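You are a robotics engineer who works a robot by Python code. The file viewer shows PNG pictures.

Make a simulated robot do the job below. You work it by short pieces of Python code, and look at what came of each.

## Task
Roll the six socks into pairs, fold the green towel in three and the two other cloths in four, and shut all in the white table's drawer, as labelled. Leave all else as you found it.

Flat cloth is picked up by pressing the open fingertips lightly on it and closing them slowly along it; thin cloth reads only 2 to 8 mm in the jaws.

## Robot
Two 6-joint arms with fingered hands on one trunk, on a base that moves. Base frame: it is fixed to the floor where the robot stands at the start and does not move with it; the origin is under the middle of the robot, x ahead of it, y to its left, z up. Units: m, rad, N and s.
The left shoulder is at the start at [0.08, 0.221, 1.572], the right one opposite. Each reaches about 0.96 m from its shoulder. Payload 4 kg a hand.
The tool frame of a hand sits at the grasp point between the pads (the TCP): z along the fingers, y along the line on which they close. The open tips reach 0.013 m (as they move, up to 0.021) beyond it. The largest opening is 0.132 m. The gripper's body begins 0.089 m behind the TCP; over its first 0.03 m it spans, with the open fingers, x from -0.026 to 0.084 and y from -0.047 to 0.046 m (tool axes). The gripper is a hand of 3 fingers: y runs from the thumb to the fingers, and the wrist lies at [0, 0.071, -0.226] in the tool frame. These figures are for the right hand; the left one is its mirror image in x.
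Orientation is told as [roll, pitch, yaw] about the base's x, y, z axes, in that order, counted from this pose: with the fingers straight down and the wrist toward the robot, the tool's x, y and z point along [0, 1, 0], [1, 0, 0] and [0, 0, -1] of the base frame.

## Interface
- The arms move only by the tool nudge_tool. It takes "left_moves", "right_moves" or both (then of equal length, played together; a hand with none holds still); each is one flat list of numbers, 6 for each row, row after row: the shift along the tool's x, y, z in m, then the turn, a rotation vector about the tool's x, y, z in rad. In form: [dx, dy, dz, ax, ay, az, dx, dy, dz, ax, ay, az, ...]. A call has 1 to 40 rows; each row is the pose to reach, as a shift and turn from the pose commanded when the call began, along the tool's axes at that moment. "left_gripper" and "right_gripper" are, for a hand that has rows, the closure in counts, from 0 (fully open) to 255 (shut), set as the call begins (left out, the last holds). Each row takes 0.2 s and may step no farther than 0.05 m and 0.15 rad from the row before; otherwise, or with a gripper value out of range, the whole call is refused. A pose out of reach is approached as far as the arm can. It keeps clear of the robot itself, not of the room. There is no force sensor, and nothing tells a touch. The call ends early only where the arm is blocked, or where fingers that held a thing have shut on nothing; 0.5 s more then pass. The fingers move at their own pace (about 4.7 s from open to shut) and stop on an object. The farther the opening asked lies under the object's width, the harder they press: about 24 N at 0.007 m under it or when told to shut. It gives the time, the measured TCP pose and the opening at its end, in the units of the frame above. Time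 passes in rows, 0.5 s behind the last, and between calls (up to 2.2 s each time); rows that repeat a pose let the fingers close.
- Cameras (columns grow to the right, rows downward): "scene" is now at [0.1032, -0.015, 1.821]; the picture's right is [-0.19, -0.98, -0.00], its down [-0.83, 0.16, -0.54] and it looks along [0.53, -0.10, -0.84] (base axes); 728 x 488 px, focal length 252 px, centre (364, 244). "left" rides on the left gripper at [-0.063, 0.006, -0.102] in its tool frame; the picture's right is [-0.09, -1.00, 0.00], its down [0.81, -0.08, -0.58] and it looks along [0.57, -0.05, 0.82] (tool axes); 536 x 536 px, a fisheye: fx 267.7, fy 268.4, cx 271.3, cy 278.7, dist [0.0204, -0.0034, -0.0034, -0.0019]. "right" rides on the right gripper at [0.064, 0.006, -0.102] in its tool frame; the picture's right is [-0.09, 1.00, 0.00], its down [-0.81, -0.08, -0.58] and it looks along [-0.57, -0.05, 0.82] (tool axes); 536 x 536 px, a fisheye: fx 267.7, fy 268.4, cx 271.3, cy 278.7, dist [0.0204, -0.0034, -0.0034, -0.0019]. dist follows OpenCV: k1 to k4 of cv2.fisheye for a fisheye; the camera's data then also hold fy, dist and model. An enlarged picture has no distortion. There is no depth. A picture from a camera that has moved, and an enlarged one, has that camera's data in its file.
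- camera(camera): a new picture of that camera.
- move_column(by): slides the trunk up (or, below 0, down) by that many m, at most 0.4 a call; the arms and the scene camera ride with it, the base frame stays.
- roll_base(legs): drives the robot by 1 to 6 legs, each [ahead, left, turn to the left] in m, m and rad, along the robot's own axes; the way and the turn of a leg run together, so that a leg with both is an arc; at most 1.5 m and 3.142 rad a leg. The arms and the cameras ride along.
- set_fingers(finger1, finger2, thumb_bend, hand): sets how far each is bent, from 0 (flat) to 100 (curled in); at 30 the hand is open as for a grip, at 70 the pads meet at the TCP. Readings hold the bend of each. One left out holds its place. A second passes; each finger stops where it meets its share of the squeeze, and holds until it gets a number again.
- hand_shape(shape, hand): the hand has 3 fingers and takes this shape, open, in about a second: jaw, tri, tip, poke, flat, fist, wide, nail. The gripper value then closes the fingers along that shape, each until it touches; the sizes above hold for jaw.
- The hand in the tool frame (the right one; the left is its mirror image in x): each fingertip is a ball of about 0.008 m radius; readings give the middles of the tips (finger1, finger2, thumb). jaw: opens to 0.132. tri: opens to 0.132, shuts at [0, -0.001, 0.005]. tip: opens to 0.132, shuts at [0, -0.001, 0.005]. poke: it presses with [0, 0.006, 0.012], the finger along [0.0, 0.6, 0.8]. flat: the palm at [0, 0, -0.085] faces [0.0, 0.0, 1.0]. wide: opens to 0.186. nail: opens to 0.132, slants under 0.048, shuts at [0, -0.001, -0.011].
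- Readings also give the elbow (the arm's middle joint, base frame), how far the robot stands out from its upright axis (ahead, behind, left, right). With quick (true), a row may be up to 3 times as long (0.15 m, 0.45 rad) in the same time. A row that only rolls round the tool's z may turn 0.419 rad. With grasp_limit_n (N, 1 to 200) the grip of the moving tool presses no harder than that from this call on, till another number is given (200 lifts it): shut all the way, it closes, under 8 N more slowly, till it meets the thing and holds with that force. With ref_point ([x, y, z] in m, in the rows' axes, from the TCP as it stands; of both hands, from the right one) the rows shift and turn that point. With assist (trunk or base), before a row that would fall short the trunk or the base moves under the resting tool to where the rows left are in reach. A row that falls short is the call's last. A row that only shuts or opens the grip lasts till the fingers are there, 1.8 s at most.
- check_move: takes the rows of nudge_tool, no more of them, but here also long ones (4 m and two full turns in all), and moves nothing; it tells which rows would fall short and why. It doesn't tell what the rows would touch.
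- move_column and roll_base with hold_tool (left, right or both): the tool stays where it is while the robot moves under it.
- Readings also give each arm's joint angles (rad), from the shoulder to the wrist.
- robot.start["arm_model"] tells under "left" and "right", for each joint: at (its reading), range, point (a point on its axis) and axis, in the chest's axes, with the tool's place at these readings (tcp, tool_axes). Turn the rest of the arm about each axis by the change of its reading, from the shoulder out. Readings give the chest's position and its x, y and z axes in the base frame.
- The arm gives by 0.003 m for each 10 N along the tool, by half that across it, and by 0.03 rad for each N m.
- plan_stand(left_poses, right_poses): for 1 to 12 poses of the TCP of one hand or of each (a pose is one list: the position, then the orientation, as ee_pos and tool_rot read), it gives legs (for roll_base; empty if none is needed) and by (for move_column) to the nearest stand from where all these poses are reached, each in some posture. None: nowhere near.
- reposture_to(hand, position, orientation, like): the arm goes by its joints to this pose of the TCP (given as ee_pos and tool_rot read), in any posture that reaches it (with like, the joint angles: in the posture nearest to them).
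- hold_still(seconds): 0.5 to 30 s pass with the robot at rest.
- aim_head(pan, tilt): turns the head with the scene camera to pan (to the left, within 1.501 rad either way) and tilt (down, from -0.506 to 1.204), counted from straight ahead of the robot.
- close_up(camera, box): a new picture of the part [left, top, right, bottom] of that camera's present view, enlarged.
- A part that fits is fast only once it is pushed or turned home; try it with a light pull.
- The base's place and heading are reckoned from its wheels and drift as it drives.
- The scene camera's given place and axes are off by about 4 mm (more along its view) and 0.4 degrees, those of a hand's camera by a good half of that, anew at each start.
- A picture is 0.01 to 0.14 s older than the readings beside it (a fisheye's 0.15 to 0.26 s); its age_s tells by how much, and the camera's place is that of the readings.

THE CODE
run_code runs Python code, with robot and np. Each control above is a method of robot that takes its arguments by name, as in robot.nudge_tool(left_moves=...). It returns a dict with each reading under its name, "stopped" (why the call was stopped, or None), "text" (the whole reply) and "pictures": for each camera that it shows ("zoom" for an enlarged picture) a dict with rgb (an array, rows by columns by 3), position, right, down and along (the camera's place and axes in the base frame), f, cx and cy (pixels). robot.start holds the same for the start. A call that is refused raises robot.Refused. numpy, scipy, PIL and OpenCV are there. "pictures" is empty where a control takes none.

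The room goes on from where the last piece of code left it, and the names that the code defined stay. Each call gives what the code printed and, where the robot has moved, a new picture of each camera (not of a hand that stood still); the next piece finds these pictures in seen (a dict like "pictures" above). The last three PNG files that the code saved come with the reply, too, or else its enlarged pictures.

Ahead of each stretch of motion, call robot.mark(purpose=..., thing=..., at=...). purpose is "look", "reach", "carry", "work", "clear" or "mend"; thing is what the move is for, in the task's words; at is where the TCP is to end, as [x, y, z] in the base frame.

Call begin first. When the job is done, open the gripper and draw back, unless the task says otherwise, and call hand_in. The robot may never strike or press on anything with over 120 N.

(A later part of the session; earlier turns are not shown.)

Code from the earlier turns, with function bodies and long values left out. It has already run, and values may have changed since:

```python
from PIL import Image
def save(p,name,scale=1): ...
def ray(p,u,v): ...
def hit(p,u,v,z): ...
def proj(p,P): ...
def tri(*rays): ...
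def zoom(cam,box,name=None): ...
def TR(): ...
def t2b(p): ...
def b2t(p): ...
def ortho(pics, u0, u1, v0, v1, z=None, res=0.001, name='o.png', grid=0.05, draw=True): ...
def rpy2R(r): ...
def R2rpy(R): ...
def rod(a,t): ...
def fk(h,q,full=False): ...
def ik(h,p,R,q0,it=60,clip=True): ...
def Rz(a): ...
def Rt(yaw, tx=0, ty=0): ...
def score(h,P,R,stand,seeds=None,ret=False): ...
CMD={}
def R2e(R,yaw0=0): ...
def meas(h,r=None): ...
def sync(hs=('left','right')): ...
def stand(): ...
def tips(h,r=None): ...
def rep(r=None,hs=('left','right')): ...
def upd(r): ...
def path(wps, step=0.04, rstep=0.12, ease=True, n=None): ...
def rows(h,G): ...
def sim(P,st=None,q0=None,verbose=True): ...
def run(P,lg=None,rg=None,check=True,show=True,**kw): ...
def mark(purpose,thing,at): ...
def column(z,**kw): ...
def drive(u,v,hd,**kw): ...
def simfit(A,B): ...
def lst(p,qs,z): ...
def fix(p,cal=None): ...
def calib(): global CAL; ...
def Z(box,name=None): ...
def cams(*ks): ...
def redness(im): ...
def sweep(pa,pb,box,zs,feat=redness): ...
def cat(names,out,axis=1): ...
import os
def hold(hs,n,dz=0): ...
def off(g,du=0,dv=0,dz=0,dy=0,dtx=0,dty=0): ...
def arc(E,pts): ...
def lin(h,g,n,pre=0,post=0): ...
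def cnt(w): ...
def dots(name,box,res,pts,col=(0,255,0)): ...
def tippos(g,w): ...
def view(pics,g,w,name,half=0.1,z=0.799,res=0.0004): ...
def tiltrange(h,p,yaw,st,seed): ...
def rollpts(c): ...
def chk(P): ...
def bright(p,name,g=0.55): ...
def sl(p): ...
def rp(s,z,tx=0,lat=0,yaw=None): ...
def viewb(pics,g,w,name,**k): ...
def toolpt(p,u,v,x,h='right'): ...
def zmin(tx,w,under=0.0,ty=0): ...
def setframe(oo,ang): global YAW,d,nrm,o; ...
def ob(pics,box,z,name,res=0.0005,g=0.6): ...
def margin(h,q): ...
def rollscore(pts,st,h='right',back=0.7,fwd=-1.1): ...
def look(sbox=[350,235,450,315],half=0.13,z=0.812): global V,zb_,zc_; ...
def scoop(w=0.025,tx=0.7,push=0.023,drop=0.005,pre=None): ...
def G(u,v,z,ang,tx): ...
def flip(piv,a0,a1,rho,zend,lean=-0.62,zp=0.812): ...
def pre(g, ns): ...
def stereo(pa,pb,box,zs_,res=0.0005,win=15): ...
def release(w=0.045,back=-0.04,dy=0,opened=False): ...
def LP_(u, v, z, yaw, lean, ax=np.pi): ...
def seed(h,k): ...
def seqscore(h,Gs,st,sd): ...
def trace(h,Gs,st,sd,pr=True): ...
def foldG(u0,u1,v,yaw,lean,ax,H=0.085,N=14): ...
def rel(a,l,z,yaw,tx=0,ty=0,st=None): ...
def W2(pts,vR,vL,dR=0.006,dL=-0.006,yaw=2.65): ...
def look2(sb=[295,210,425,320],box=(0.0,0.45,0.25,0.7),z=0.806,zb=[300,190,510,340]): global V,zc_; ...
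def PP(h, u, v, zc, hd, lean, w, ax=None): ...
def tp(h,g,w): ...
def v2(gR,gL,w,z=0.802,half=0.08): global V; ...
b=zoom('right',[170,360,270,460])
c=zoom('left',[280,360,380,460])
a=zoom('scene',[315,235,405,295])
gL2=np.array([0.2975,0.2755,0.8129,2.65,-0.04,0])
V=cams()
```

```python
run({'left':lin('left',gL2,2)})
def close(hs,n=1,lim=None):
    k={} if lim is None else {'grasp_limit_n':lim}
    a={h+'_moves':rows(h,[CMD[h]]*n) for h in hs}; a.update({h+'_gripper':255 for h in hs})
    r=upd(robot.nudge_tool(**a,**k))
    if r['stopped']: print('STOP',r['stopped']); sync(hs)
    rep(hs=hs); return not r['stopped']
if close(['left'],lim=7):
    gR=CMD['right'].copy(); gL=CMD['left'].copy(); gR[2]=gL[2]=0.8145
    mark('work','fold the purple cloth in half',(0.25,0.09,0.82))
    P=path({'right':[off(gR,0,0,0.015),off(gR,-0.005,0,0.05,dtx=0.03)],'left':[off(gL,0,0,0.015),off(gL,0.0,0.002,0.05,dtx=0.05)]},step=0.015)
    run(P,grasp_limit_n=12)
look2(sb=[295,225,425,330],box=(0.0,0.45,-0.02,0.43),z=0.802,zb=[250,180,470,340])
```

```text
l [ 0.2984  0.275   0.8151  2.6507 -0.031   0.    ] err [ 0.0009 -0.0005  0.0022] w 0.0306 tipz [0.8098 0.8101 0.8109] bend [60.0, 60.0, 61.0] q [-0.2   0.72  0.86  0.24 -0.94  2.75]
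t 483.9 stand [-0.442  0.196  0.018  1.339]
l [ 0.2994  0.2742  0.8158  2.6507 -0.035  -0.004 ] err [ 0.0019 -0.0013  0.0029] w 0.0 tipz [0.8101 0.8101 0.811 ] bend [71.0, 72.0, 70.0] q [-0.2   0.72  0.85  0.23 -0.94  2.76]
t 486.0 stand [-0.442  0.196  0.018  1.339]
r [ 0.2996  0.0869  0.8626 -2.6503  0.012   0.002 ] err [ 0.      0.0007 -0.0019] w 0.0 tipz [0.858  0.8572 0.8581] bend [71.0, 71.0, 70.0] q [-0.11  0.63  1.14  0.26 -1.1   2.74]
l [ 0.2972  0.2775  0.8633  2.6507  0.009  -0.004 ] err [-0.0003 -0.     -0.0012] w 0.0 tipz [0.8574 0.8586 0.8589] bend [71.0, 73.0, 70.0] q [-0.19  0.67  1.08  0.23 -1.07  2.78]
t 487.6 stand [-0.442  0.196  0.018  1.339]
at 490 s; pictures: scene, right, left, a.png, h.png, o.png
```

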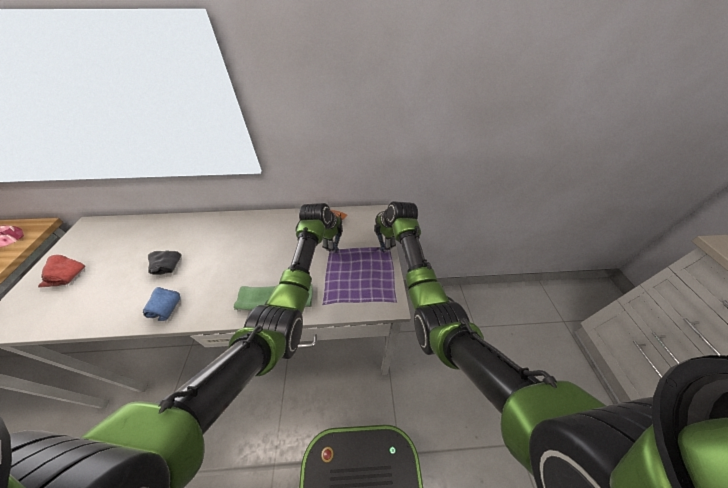

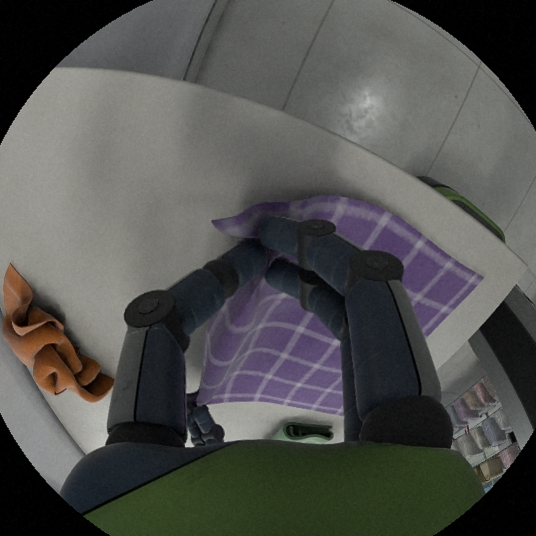

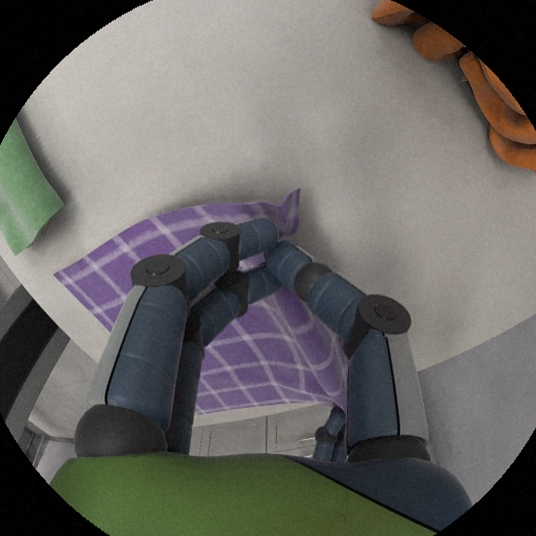

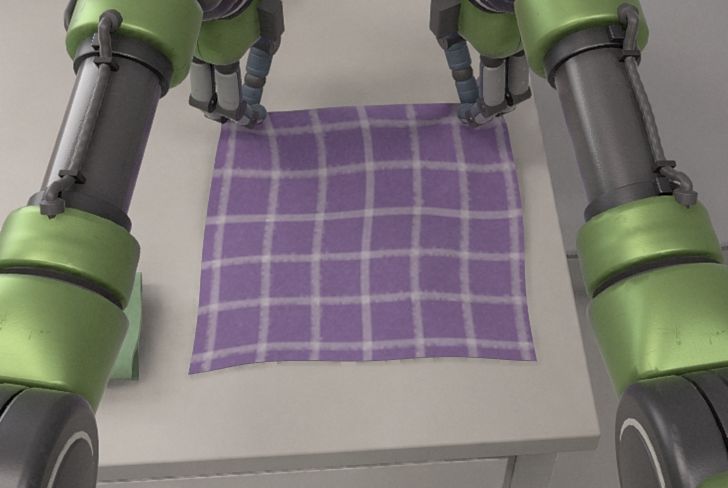

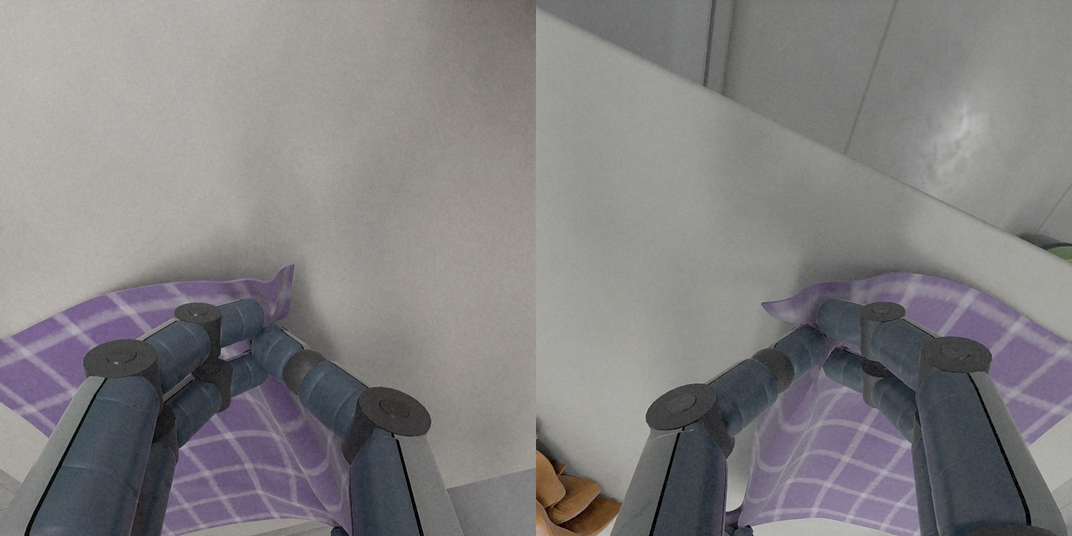

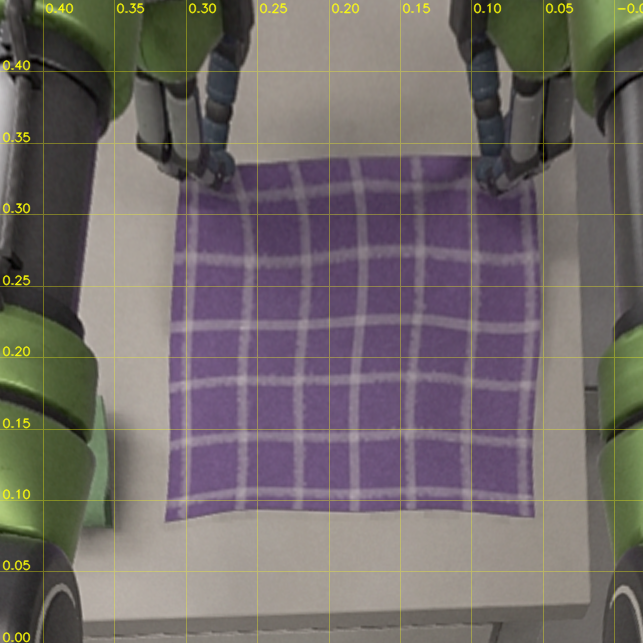

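```python
def W3(pts,vR,vL,dR=0.001,dL=-0.001,yaw=2.62):
    return W2(pts,vR,vL,dR,dL,yaw)
P=path(W3([(0.295,0.95,0.08),(0.275,1.058,0.15)],0.089,0.281),step=0.03); ok,_=sim(P); print(ok,chk(P))
run(P,show=False)
a=zoom('scene',[290,170,430,300]); bright(a,'a0.png',0.7)
P=path(W3([(0.25,1.04,0.15),(0.215,1.012,0.15),(0.17,0.968,0.15),(0.13,0.928,0.15)],0.089,0.281),step=0.018); ok,_=sim(P); print(ok,chk(P))
run(P)
look2(sb=[295,225,425,330],box=(0.0,0.45,-0.02,0.43),z=0.802,zb=[250,180,470,340]); os.remove('o.png'); Image.open('a0.png').save('a0.png')
```

```text
sim right rows 8 margin,row,joint (np.float64(0.16), 7, 5) max dq 0.08 lowest elbow/wrist 1.061  [] end [-0.09  0.68  1.61  0.3  -1.49  2.84]
 sim left rows 8 margin,row,joint (np.float64(0.14), 7, 5) max dq 0.09 lowest elbow/wrist 1.068  [] end [-0.17  0.7   1.57  0.27 -1.47  2.86]
True True
 sim right rows 12 margin,row,joint (np.float64(0.15), 2, 5) max dq 0.05 lowest elbow/wrist 0.977  [] end [-0.14  0.17  2.01  0.28 -1.37  2.84]
 sim left rows 12 margin,row,joint (np.float64(0.12), 4, 5) max dq 0.05 lowest elbow/wrist 0.979  [] end [-0.22  0.2   1.98  0.24 -1.36  2.87]
True True
r [ 0.1305  0.0894  0.9259 -2.6203  0.15    0.002 ] err [-0.0005  0.0004 -0.0021] w 0.0 tipz [0.9206 0.9199 0.9226] bend [71.0, 71.0, 70.0] q [-0.14  0.17  2.01  0.27 -1.37  2.84]
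l [0.1293 0.2806 0.9271 2.6187 0.148  0.002 ] err [ 0.0003 -0.0004 -0.0009] w 0.0 tipz [0.9207 0.9226 0.9234] bend [71.0, 73.0, 70.0] q [-0.22  0.2   1.98  0.25 -1.36  2.87]
t 498.3 stand [-0.442  0.196  0.018  1.339]
at 501 s; pictures: scene, right, left, a.png, h.png, a0.png
```

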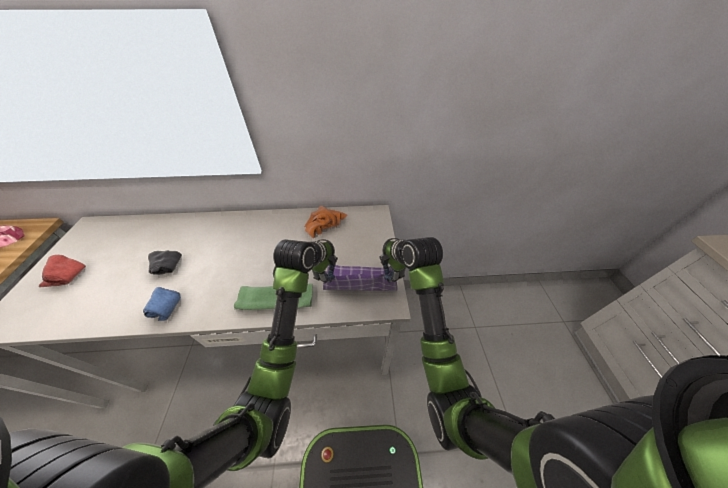

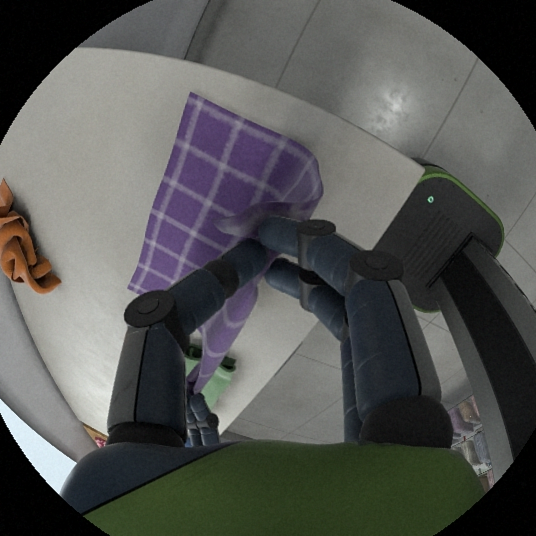

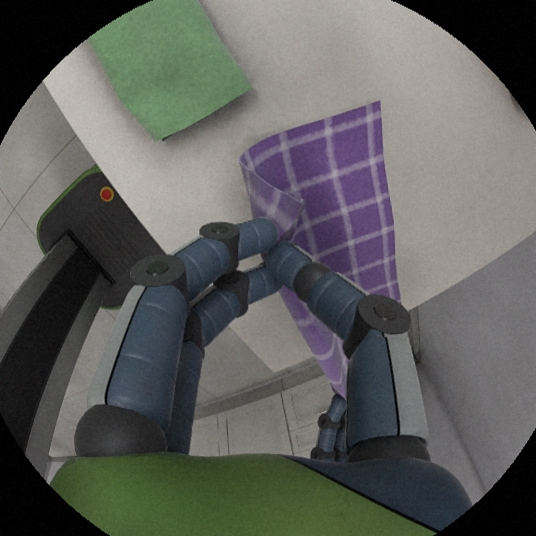

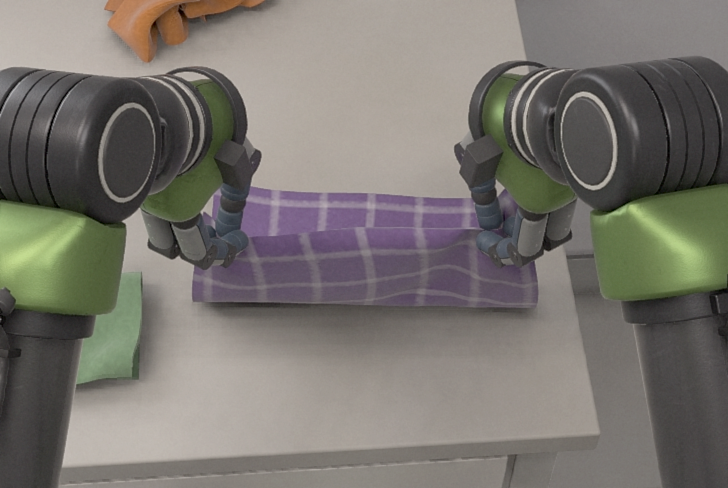

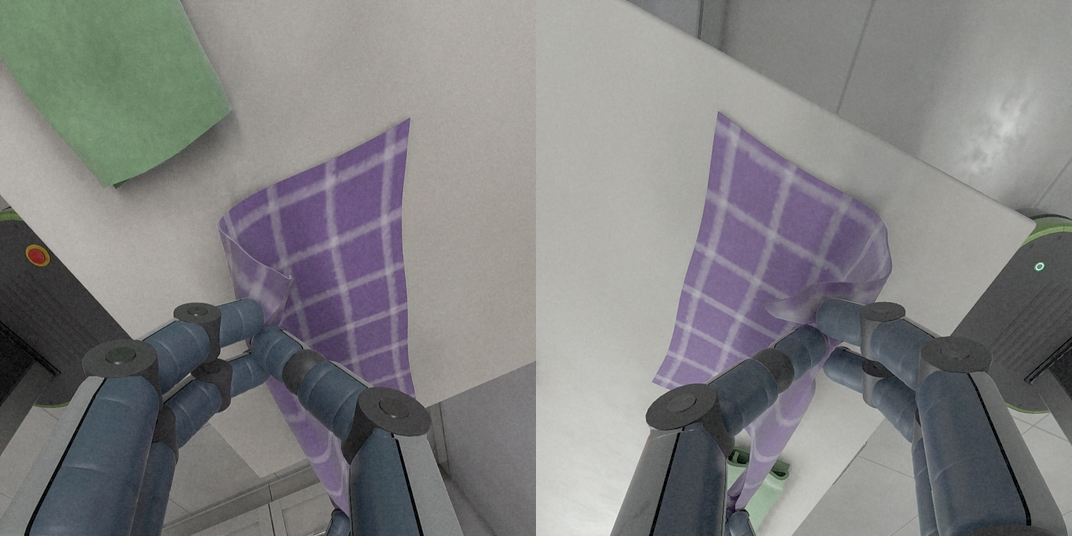

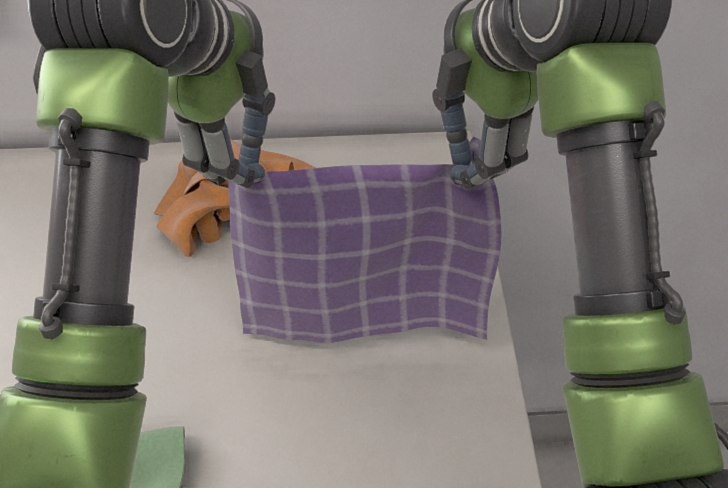

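```python
def o2(box,z=0.802,res=0.0006):
    ob(V['left'],box,z,'l.png',res,0.85); ob(V['right'],box,z,'r.png',res,0.6); cat(['l.png','r.png'],'h.png'); os.remove('l.png'); os.remove('r.png')
o2((0.08,0.33,0.02,0.35))
```

```text
at 501 s; pictures: h.png
```

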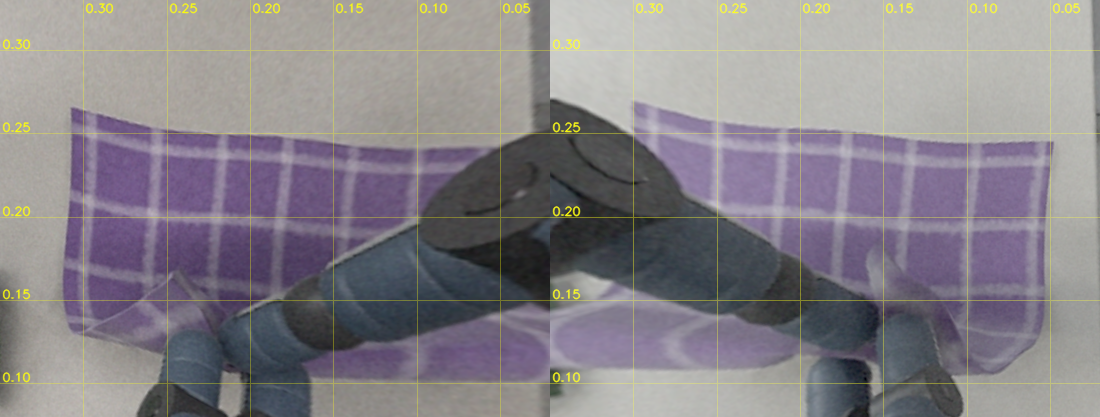

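```python
P=path(W3([(0.160,0.915,0.2),(0.195,0.882,0.3),(0.218,0.848,0.35),(0.221,0.824,0.35)],0.081,0.2745,-0.008,0.008),step=0.015); ok,_=sim(P); print(ok,chk(P))
run(P)
look2(sb=[305,245,415,325],box=(0.0,0.45,-0.02,0.43),z=0.802,zb=[250,180,470,340])
```

```text
sim right rows 12 margin,row,joint (np.float64(0.18), 0, 5) max dq 0.06 lowest elbow/wrist 0.977  [] end [-0.06  0.19  1.59  0.52 -0.85  2.54]
 sim left rows 12 margin,row,joint (np.float64(0.13), 0, 5) max dq 0.07 lowest elbow/wrist 0.981  [] end [-0.17  0.26  1.49  0.46 -0.79  2.61]
True True
r [ 0.2129  0.0814  0.8227 -2.6173  0.353   0.    ] err [-0.0001  0.0004 -0.0013] w 0.0 tipz [0.8166 0.816  0.8213] bend [71.0, 71.0, 70.0] q [-0.06  0.18  1.6   0.52 -0.85  2.54]
l [ 0.2291  0.2745  0.8229  2.6157  0.347  -0.002 ] err [ 0.0001  0.     -0.0011] w 0.0 tipz [0.816  0.8187 0.8208] bend [71.0, 73.0, 70.0] q [-0.17  0.26  1.5   0.46 -0.8   2.61]
t 506.1 stand [-0.442  0.196  0.018  1.339]
at 506 s; pictures: scene, right, left, a.png, h.png, o.png
```

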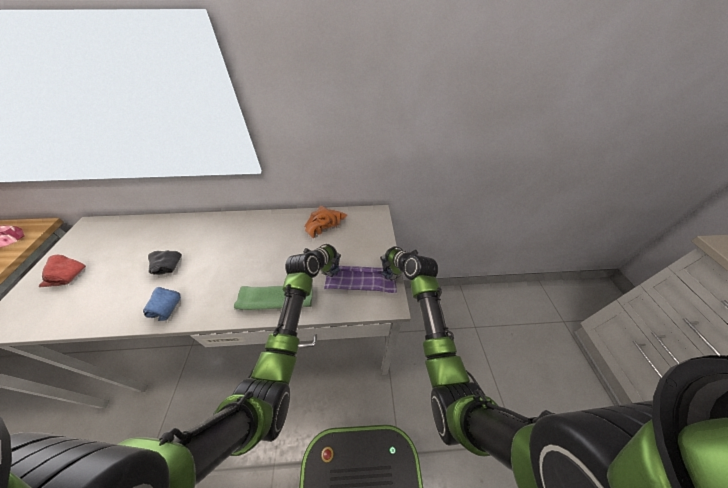

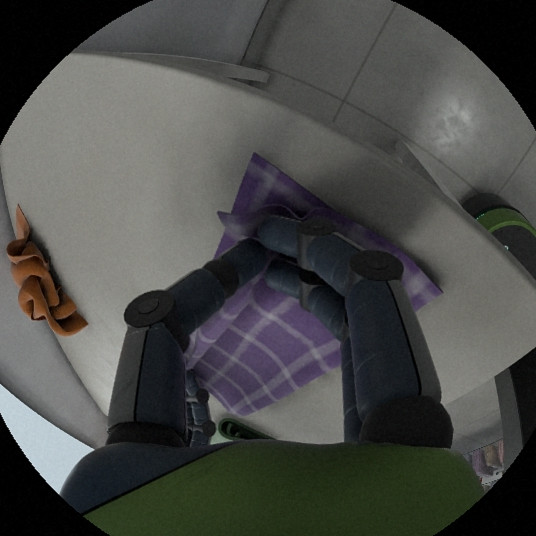

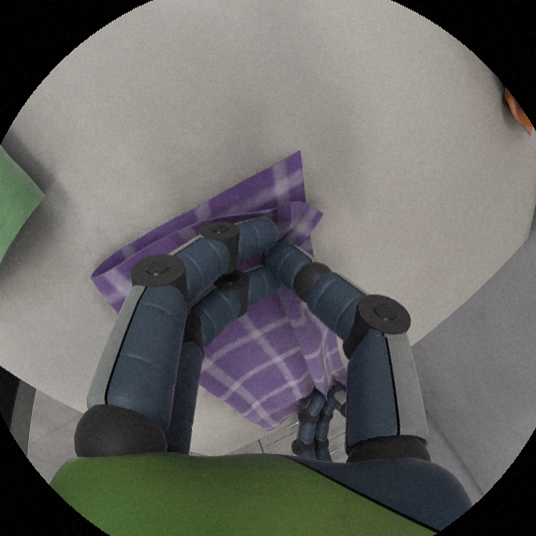

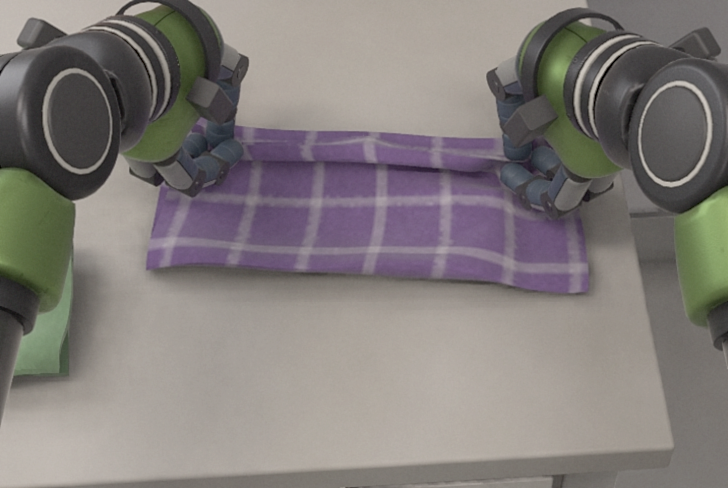

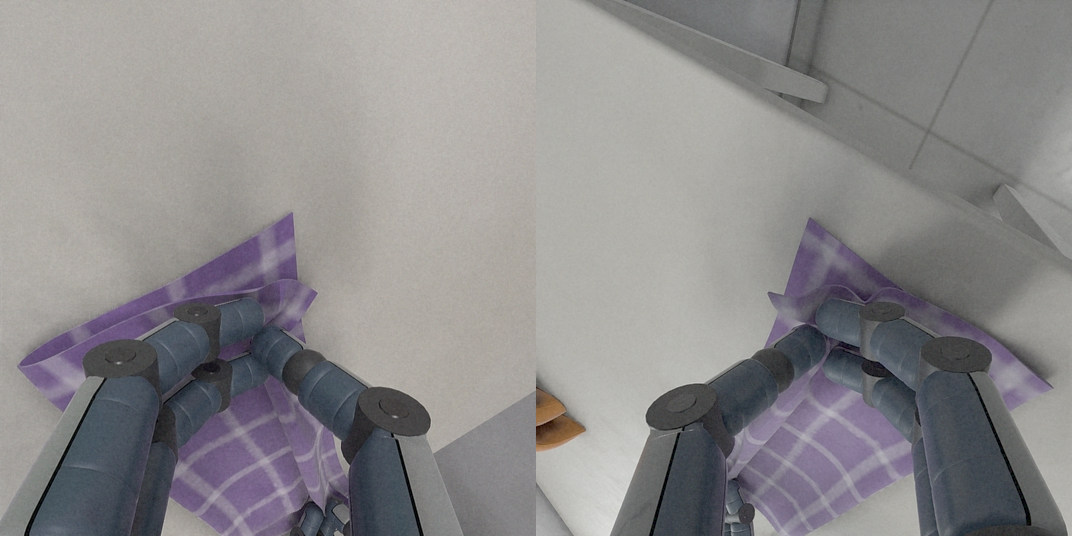

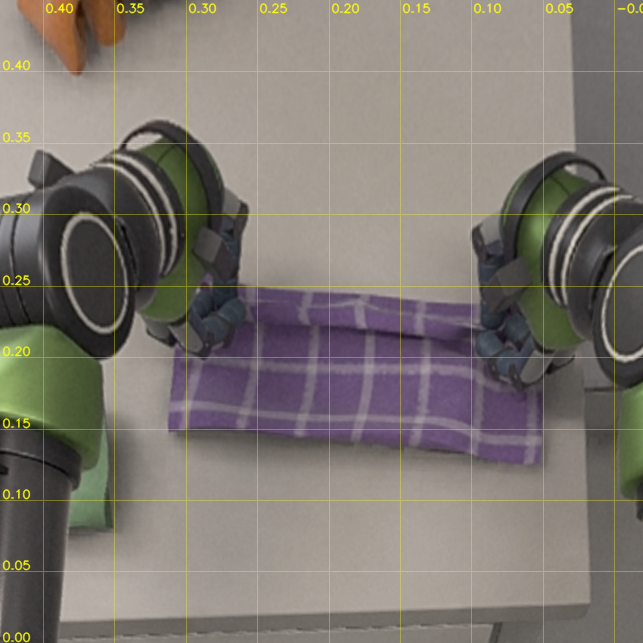

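```python
mark('mend','purple cloth: even the halves',(0.18,0.081,0.835))
P=path(W3([(0.205,0.855,0.3),(0.165,0.892,0.25),(0.122,0.897,0.2),(0.122,0.893,0.2),(0.155,0.878,0.3),(0.182,0.852,0.42),(0.190,0.834,0.45)],0.081,0.2745,-0.008,0.008),step=0.014); ok,_=sim(P); print(ok,chk(P))
run(P)
look2(sb=[305,245,415,325],box=(0.0,0.45,-0.02,0.43),z=0.802,zb=[250,180,470,340])
```

```text
sim right rows 18 margin,row,joint (np.float64(0.22), 9, 5) max dq 0.08 lowest elbow/wrist 0.968  [] end [-0.04  0.06  1.74  0.61 -0.79  2.49]
 sim left rows 18 margin,row,joint (np.float64(0.15), 9, 5) max dq 0.08 lowest elbow/wrist 0.973  [] end [-0.16  0.13  1.65  0.53 -0.73  2.57]
True True
r [ 0.1816  0.0814  0.8325 -2.6173  0.445   0.    ] err [-0.0004  0.0004 -0.0015] w 0.0 tipz [0.8262 0.8256 0.832 ] bend [71.0, 71.0, 70.0] q [-0.05  0.05  1.74  0.6  -0.79  2.49]
l [0.198  0.2747 0.8331 2.6187 0.449  0.    ] err [-0.      0.0002 -0.0009] w 0.0 tipz [0.826  0.8291 0.8319] bend [71.0, 73.0, 70.0] q [-0.16  0.13  1.66  0.53 -0.74  2.57]
t 510.2 stand [-0.442  0.196  0.018  1.339]
at 513 s; pictures: scene, right, left, a.png, h.png, o.png
```

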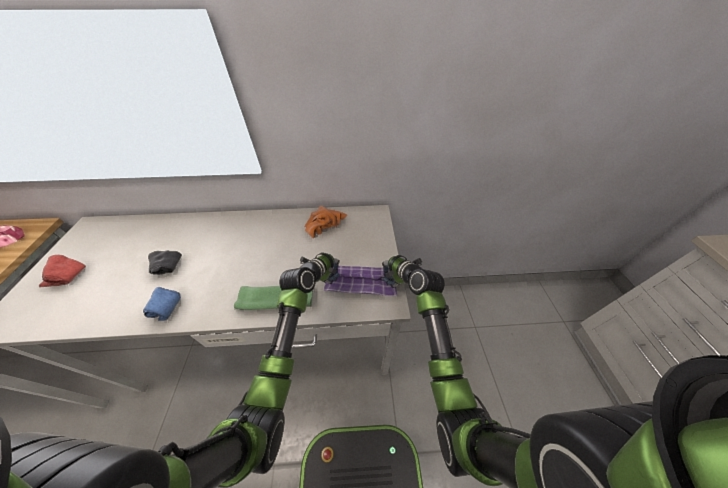

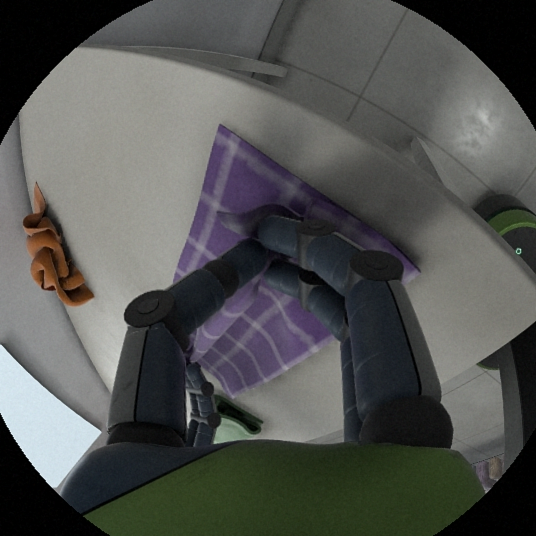

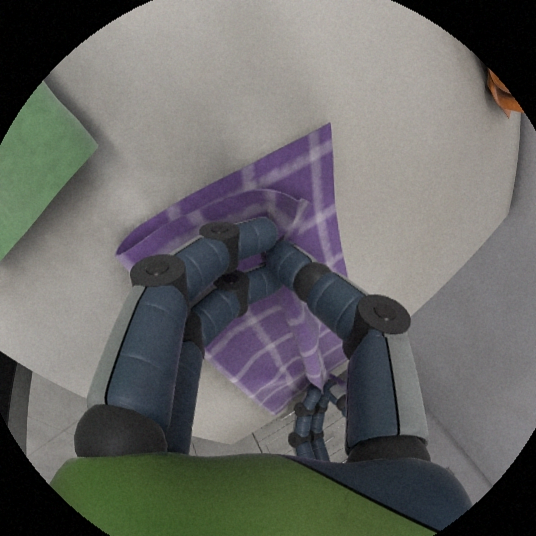

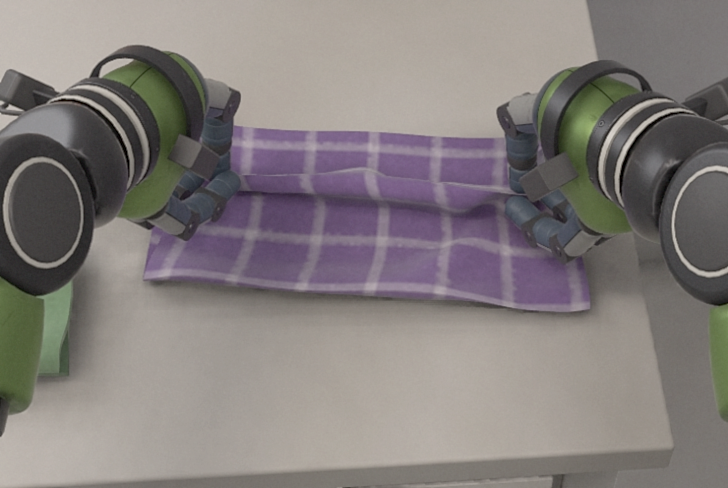

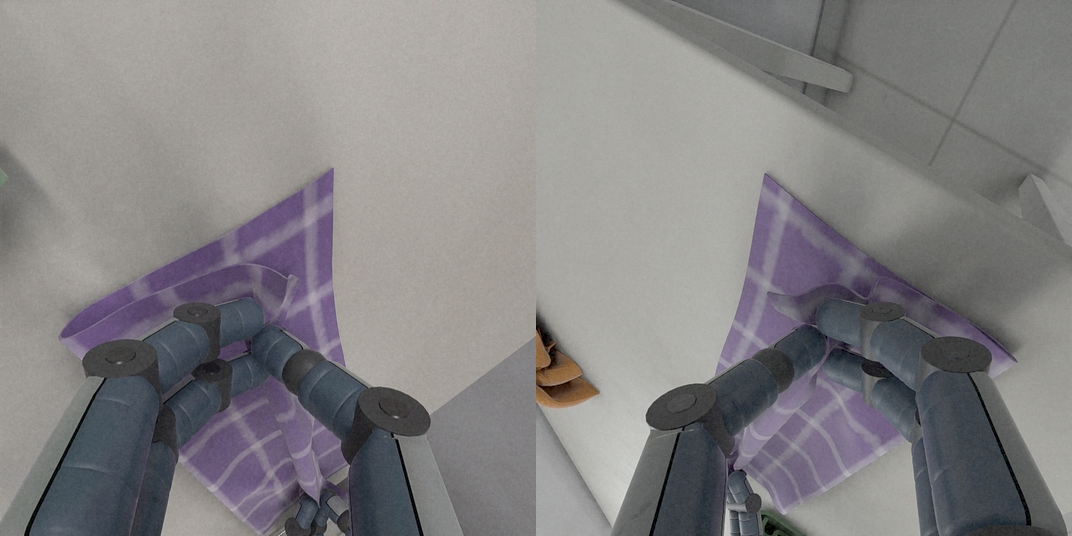

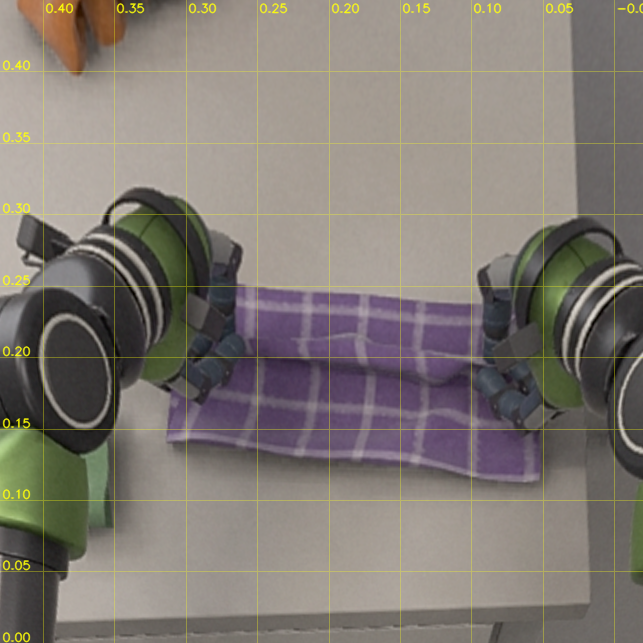

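```python
cR=CMD['right'].copy(); cL=CMD['left'].copy()
def both(f): return {'right':[f(cR,-1,a) for a in range(f.n)],'left':[f(cL,1,a) for a in range(f.n)]}
def sym(pts):  # (du,dv outward,z,tx)
    return {h:[np.array([c[0]+du,c[1]+s*dv,z,c[3],tx,0]) for du,dv,z,tx in pts] for h,c,s in(('right',cR,-1),('left',cL,1))}
run(path(sym([(0.004,0.001,0.833,0.1)]),n=3),show=False)
mark('clear','purple cloth',off(cR,0.06,0,0.05))
run(path(sym([(0.005,0.001,0.832,0.1)]),n=5),lg=cnt(0.028),rg=cnt(0.028),show=False,grasp_limit_n=200)
a=zoom('scene',[305,245,415,325]); bright(a,'a0.png',0.7)
V=cams(); bright(V['left'],'l.png',0.8); bright(V['right'],'r.png',0.6); cat(['l.png','r.png'],'h.png'); os.remove('l.png'); os.remove('r.png')
```

```text
Traceback (most recent call last):
  File "code152", line 5, in <module>
    run(path(sym([(0.004,0.001,0.833,0.1)]),n=3),show=False)
    ~~~^^^^^^^^^^^^^^^^^^^^^^^^^^^^^^^^^^^^^^^^^^^^^^^^^^^^^
  File "code14", line 69, in run
    r=upd(robot.nudge_tool(**a,**kw))
          ~~~~~~~~~~~~~~~~^^^^^^^^^^
Refused: row 2 steps farther than a row can; nothing moved
at 515 s; pictures: scene
```

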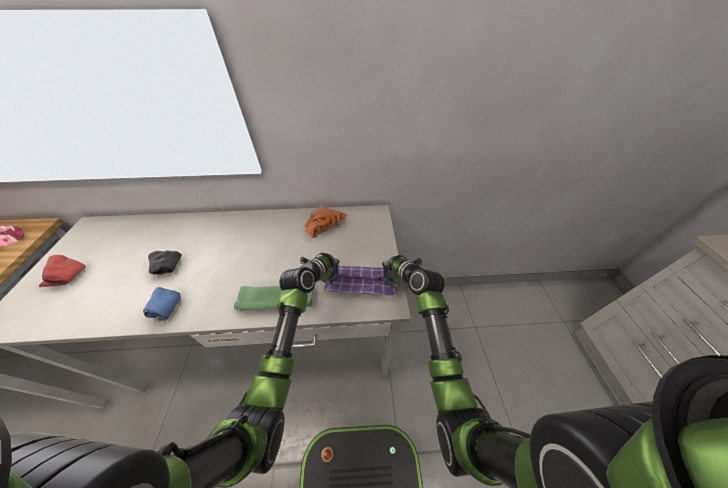

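```python
run(path(sym([(0.004,0.001,0.833,0.1)])),show=False)
mark('clear','purple cloth',off(cR,0.06,0,0.05))
run(path(sym([(0.005,0.001,0.832,0.1)]),n=5),lg=cnt(0.028),rg=cnt(0.028),show=False,grasp_limit_n=200)
a=zoom('scene',[305,245,415,325]); bright(a,'a0.png',0.7)
rep()
```

```text
l [0.2033 0.2758 0.8304 2.6167 0.101  0.    ] err [ 0.0003  0.0003 -0.0016] w 0.0276 tipz [0.8237 0.8231 0.8282] bend [62.0, 62.0, 62.0] q [-0.21  0.33  1.51  0.27 -1.08  2.77]
r [ 0.187   0.0799  0.8297 -2.6223  0.103   0.    ] err [-0.     -0.0001 -0.0023] w 0.0281 tipz [0.8217 0.8225 0.829 ] bend [62.0, 61.0, 61.0] q [-0.11  0.24  1.62  0.31 -1.12  2.72]
t 521.3 stand [-0.442  0.196  0.018  1.339]
at 521 s; pictures: scene, right, left, a0.png
```

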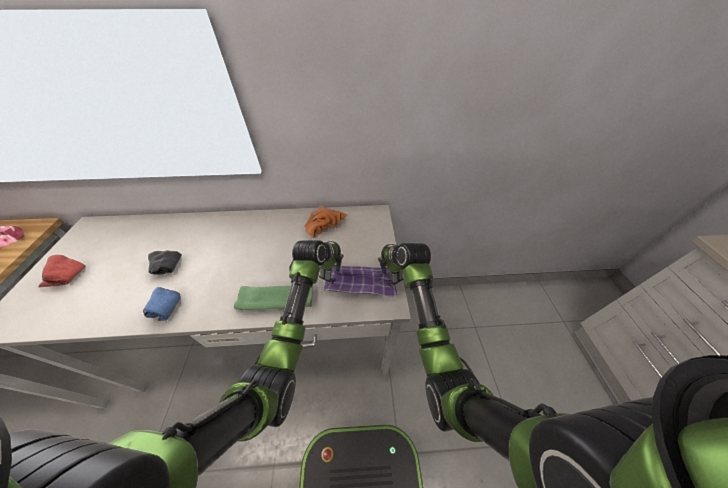

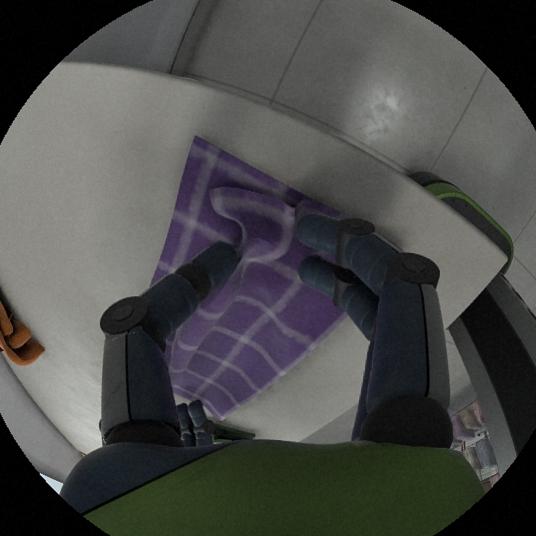

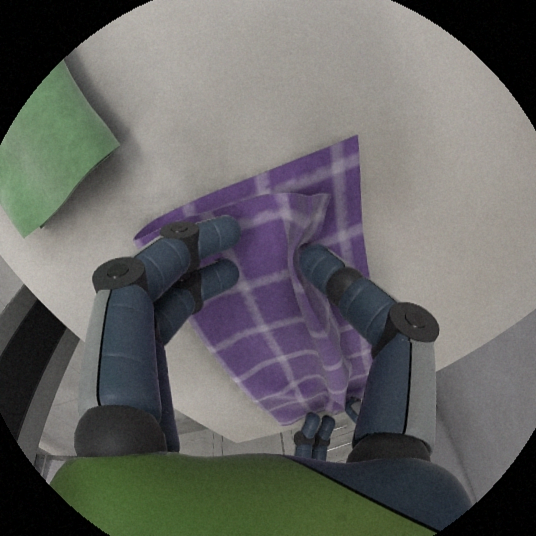

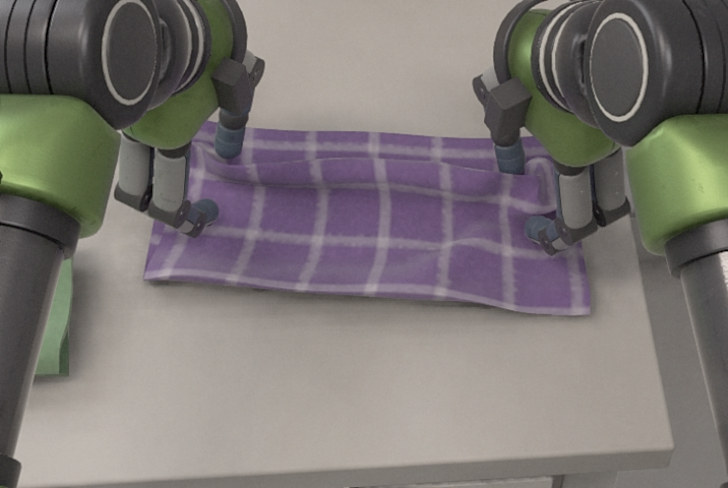

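```python
P=path(sym([(0.018,0.002,0.8275,0.25),(0.044,0.004,0.8262,0.3)]),step=0.008); ok,_=sim(P); print(ok,chk(P))
run(P)
a=zoom('scene',[305,245,415,325]); bright(a,'a0.png',0.7)
b=zoom('right',[130,110,410,390]); bright(b,'b.png',0.5)
c=zoom('left',[130,110,410,390]); bright(c,'c.png',0.7); cat(['c.png','b.png'],'h.png'); os.remove('b.png'); os.remove('c.png')
```

```text
sim right rows 6 margin,row,joint (np.float64(0.32), 0, 5) max dq 0.09 lowest elbow/wrist 0.980  [] end [-0.06  0.25  1.54  0.48 -0.9   2.57]
 sim left rows 6 margin,row,joint (np.float64(0.25), 0, 5) max dq 0.09 lowest elbow/wrist 0.990  [] end [-0.16  0.32  1.43  0.43 -0.84  2.63]
True True
r [ 0.2256  0.077   0.8242 -2.6223  0.298  -0.002 ] err [-0.0004  0.     -0.002 ] w 0.0281 tipz [0.8122 0.8131 0.8281] bend [61.0, 61.0, 61.0] q [-0.06  0.24  1.55  0.48 -0.9   2.57]
l [ 0.2421  0.279   0.8248  2.6167  0.298  -0.    ] err [ 0.0001  0.0005 -0.0014] w 0.0276 tipz [0.814  0.8135 0.8272] bend [62.0, 62.0, 62.0] q [-0.16  0.32  1.44  0.43 -0.84  2.63]
t 523.0 stand [-0.442  0.196  0.018  1.339]
at 523 s; pictures: scene, right, left, a0.png, h.png
```

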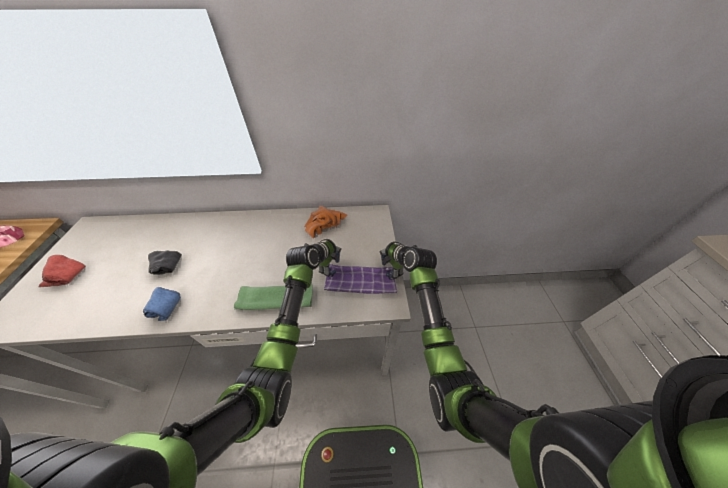

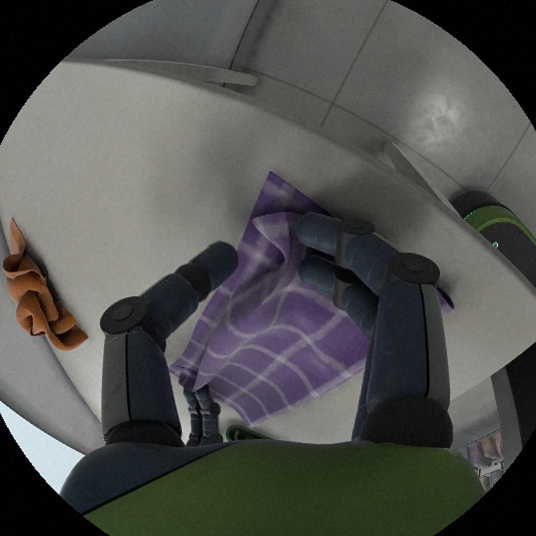

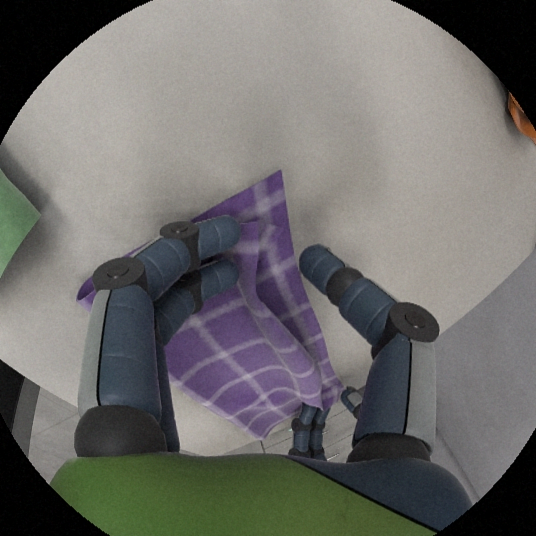

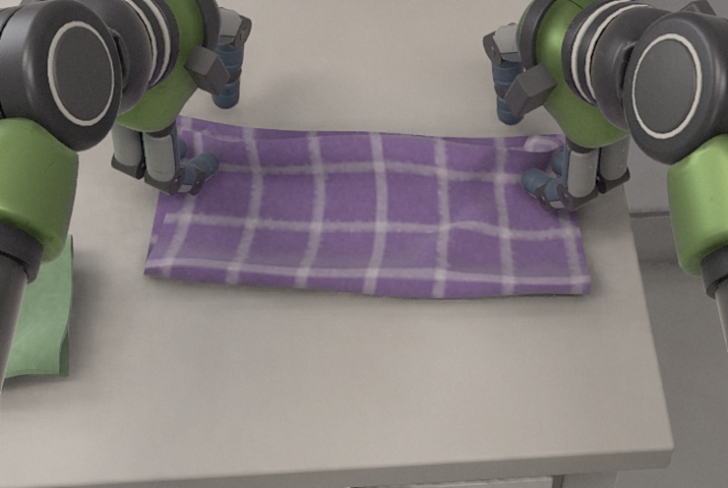

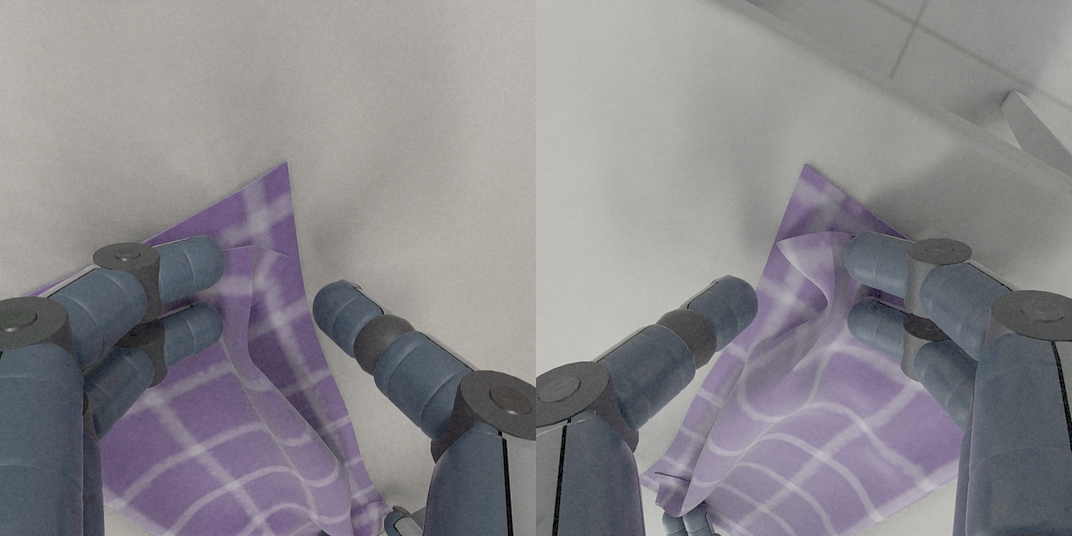

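```python
P=path(sym([(0.042,0.006,0.845,0.25),(0.055,0.012,0.875,0.05)]),step=0.018); ok,_=sim(P); print(ok,chk(P))
run(P)
a=zoom('scene',[315,255,405,305]); bright(a,'a0.png',0.7)
b=zoom('right',[170,130,430,390]); bright(b,'b.png',0.5)
c=zoom('left',[106,130,366,390]); bright(c,'c.png',0.7); cat(['c.png','b.png'],'g.png'); os.remove('b.png'); os.remove('c.png')
V=cams(); o2((0.08,0.33,0.02,0.35),0.803)
```

```text
sim right rows 4 margin,row,joint (np.float64(0.28), 3, 5) max dq 0.13 lowest elbow/wrist 0.987  [] end [-0.08  0.44  1.48  0.3  -1.23  2.72]
 sim left rows 4 margin,row,joint (np.float64(0.24), 3, 5) max dq 0.12 lowest elbow/wrist 0.998  [] end [-0.18  0.52  1.35  0.26 -1.17  2.77]
True True
r [ 0.2368  0.0691  0.8734 -2.6193  0.052   0.002 ] err [-0.0002  0.0001 -0.0016] w 0.0281 tipz [0.8665 0.8673 0.8714] bend [61.0, 61.0, 61.0] q [-0.09  0.43  1.5   0.3  -1.23  2.72]
l [ 0.2528  0.2869  0.8739  2.6167  0.049  -0.004 ] err [-0.0002  0.0004 -0.0011] w 0.0277 tipz [0.8684 0.8677 0.8705] bend [62.0, 62.0, 62.0] q [-0.18  0.51  1.37  0.26 -1.18  2.76]
t 524.4 stand [-0.442  0.196  0.018  1.339]
at 524 s; pictures: scene, right, left, a0.png, g.png, h.png
```

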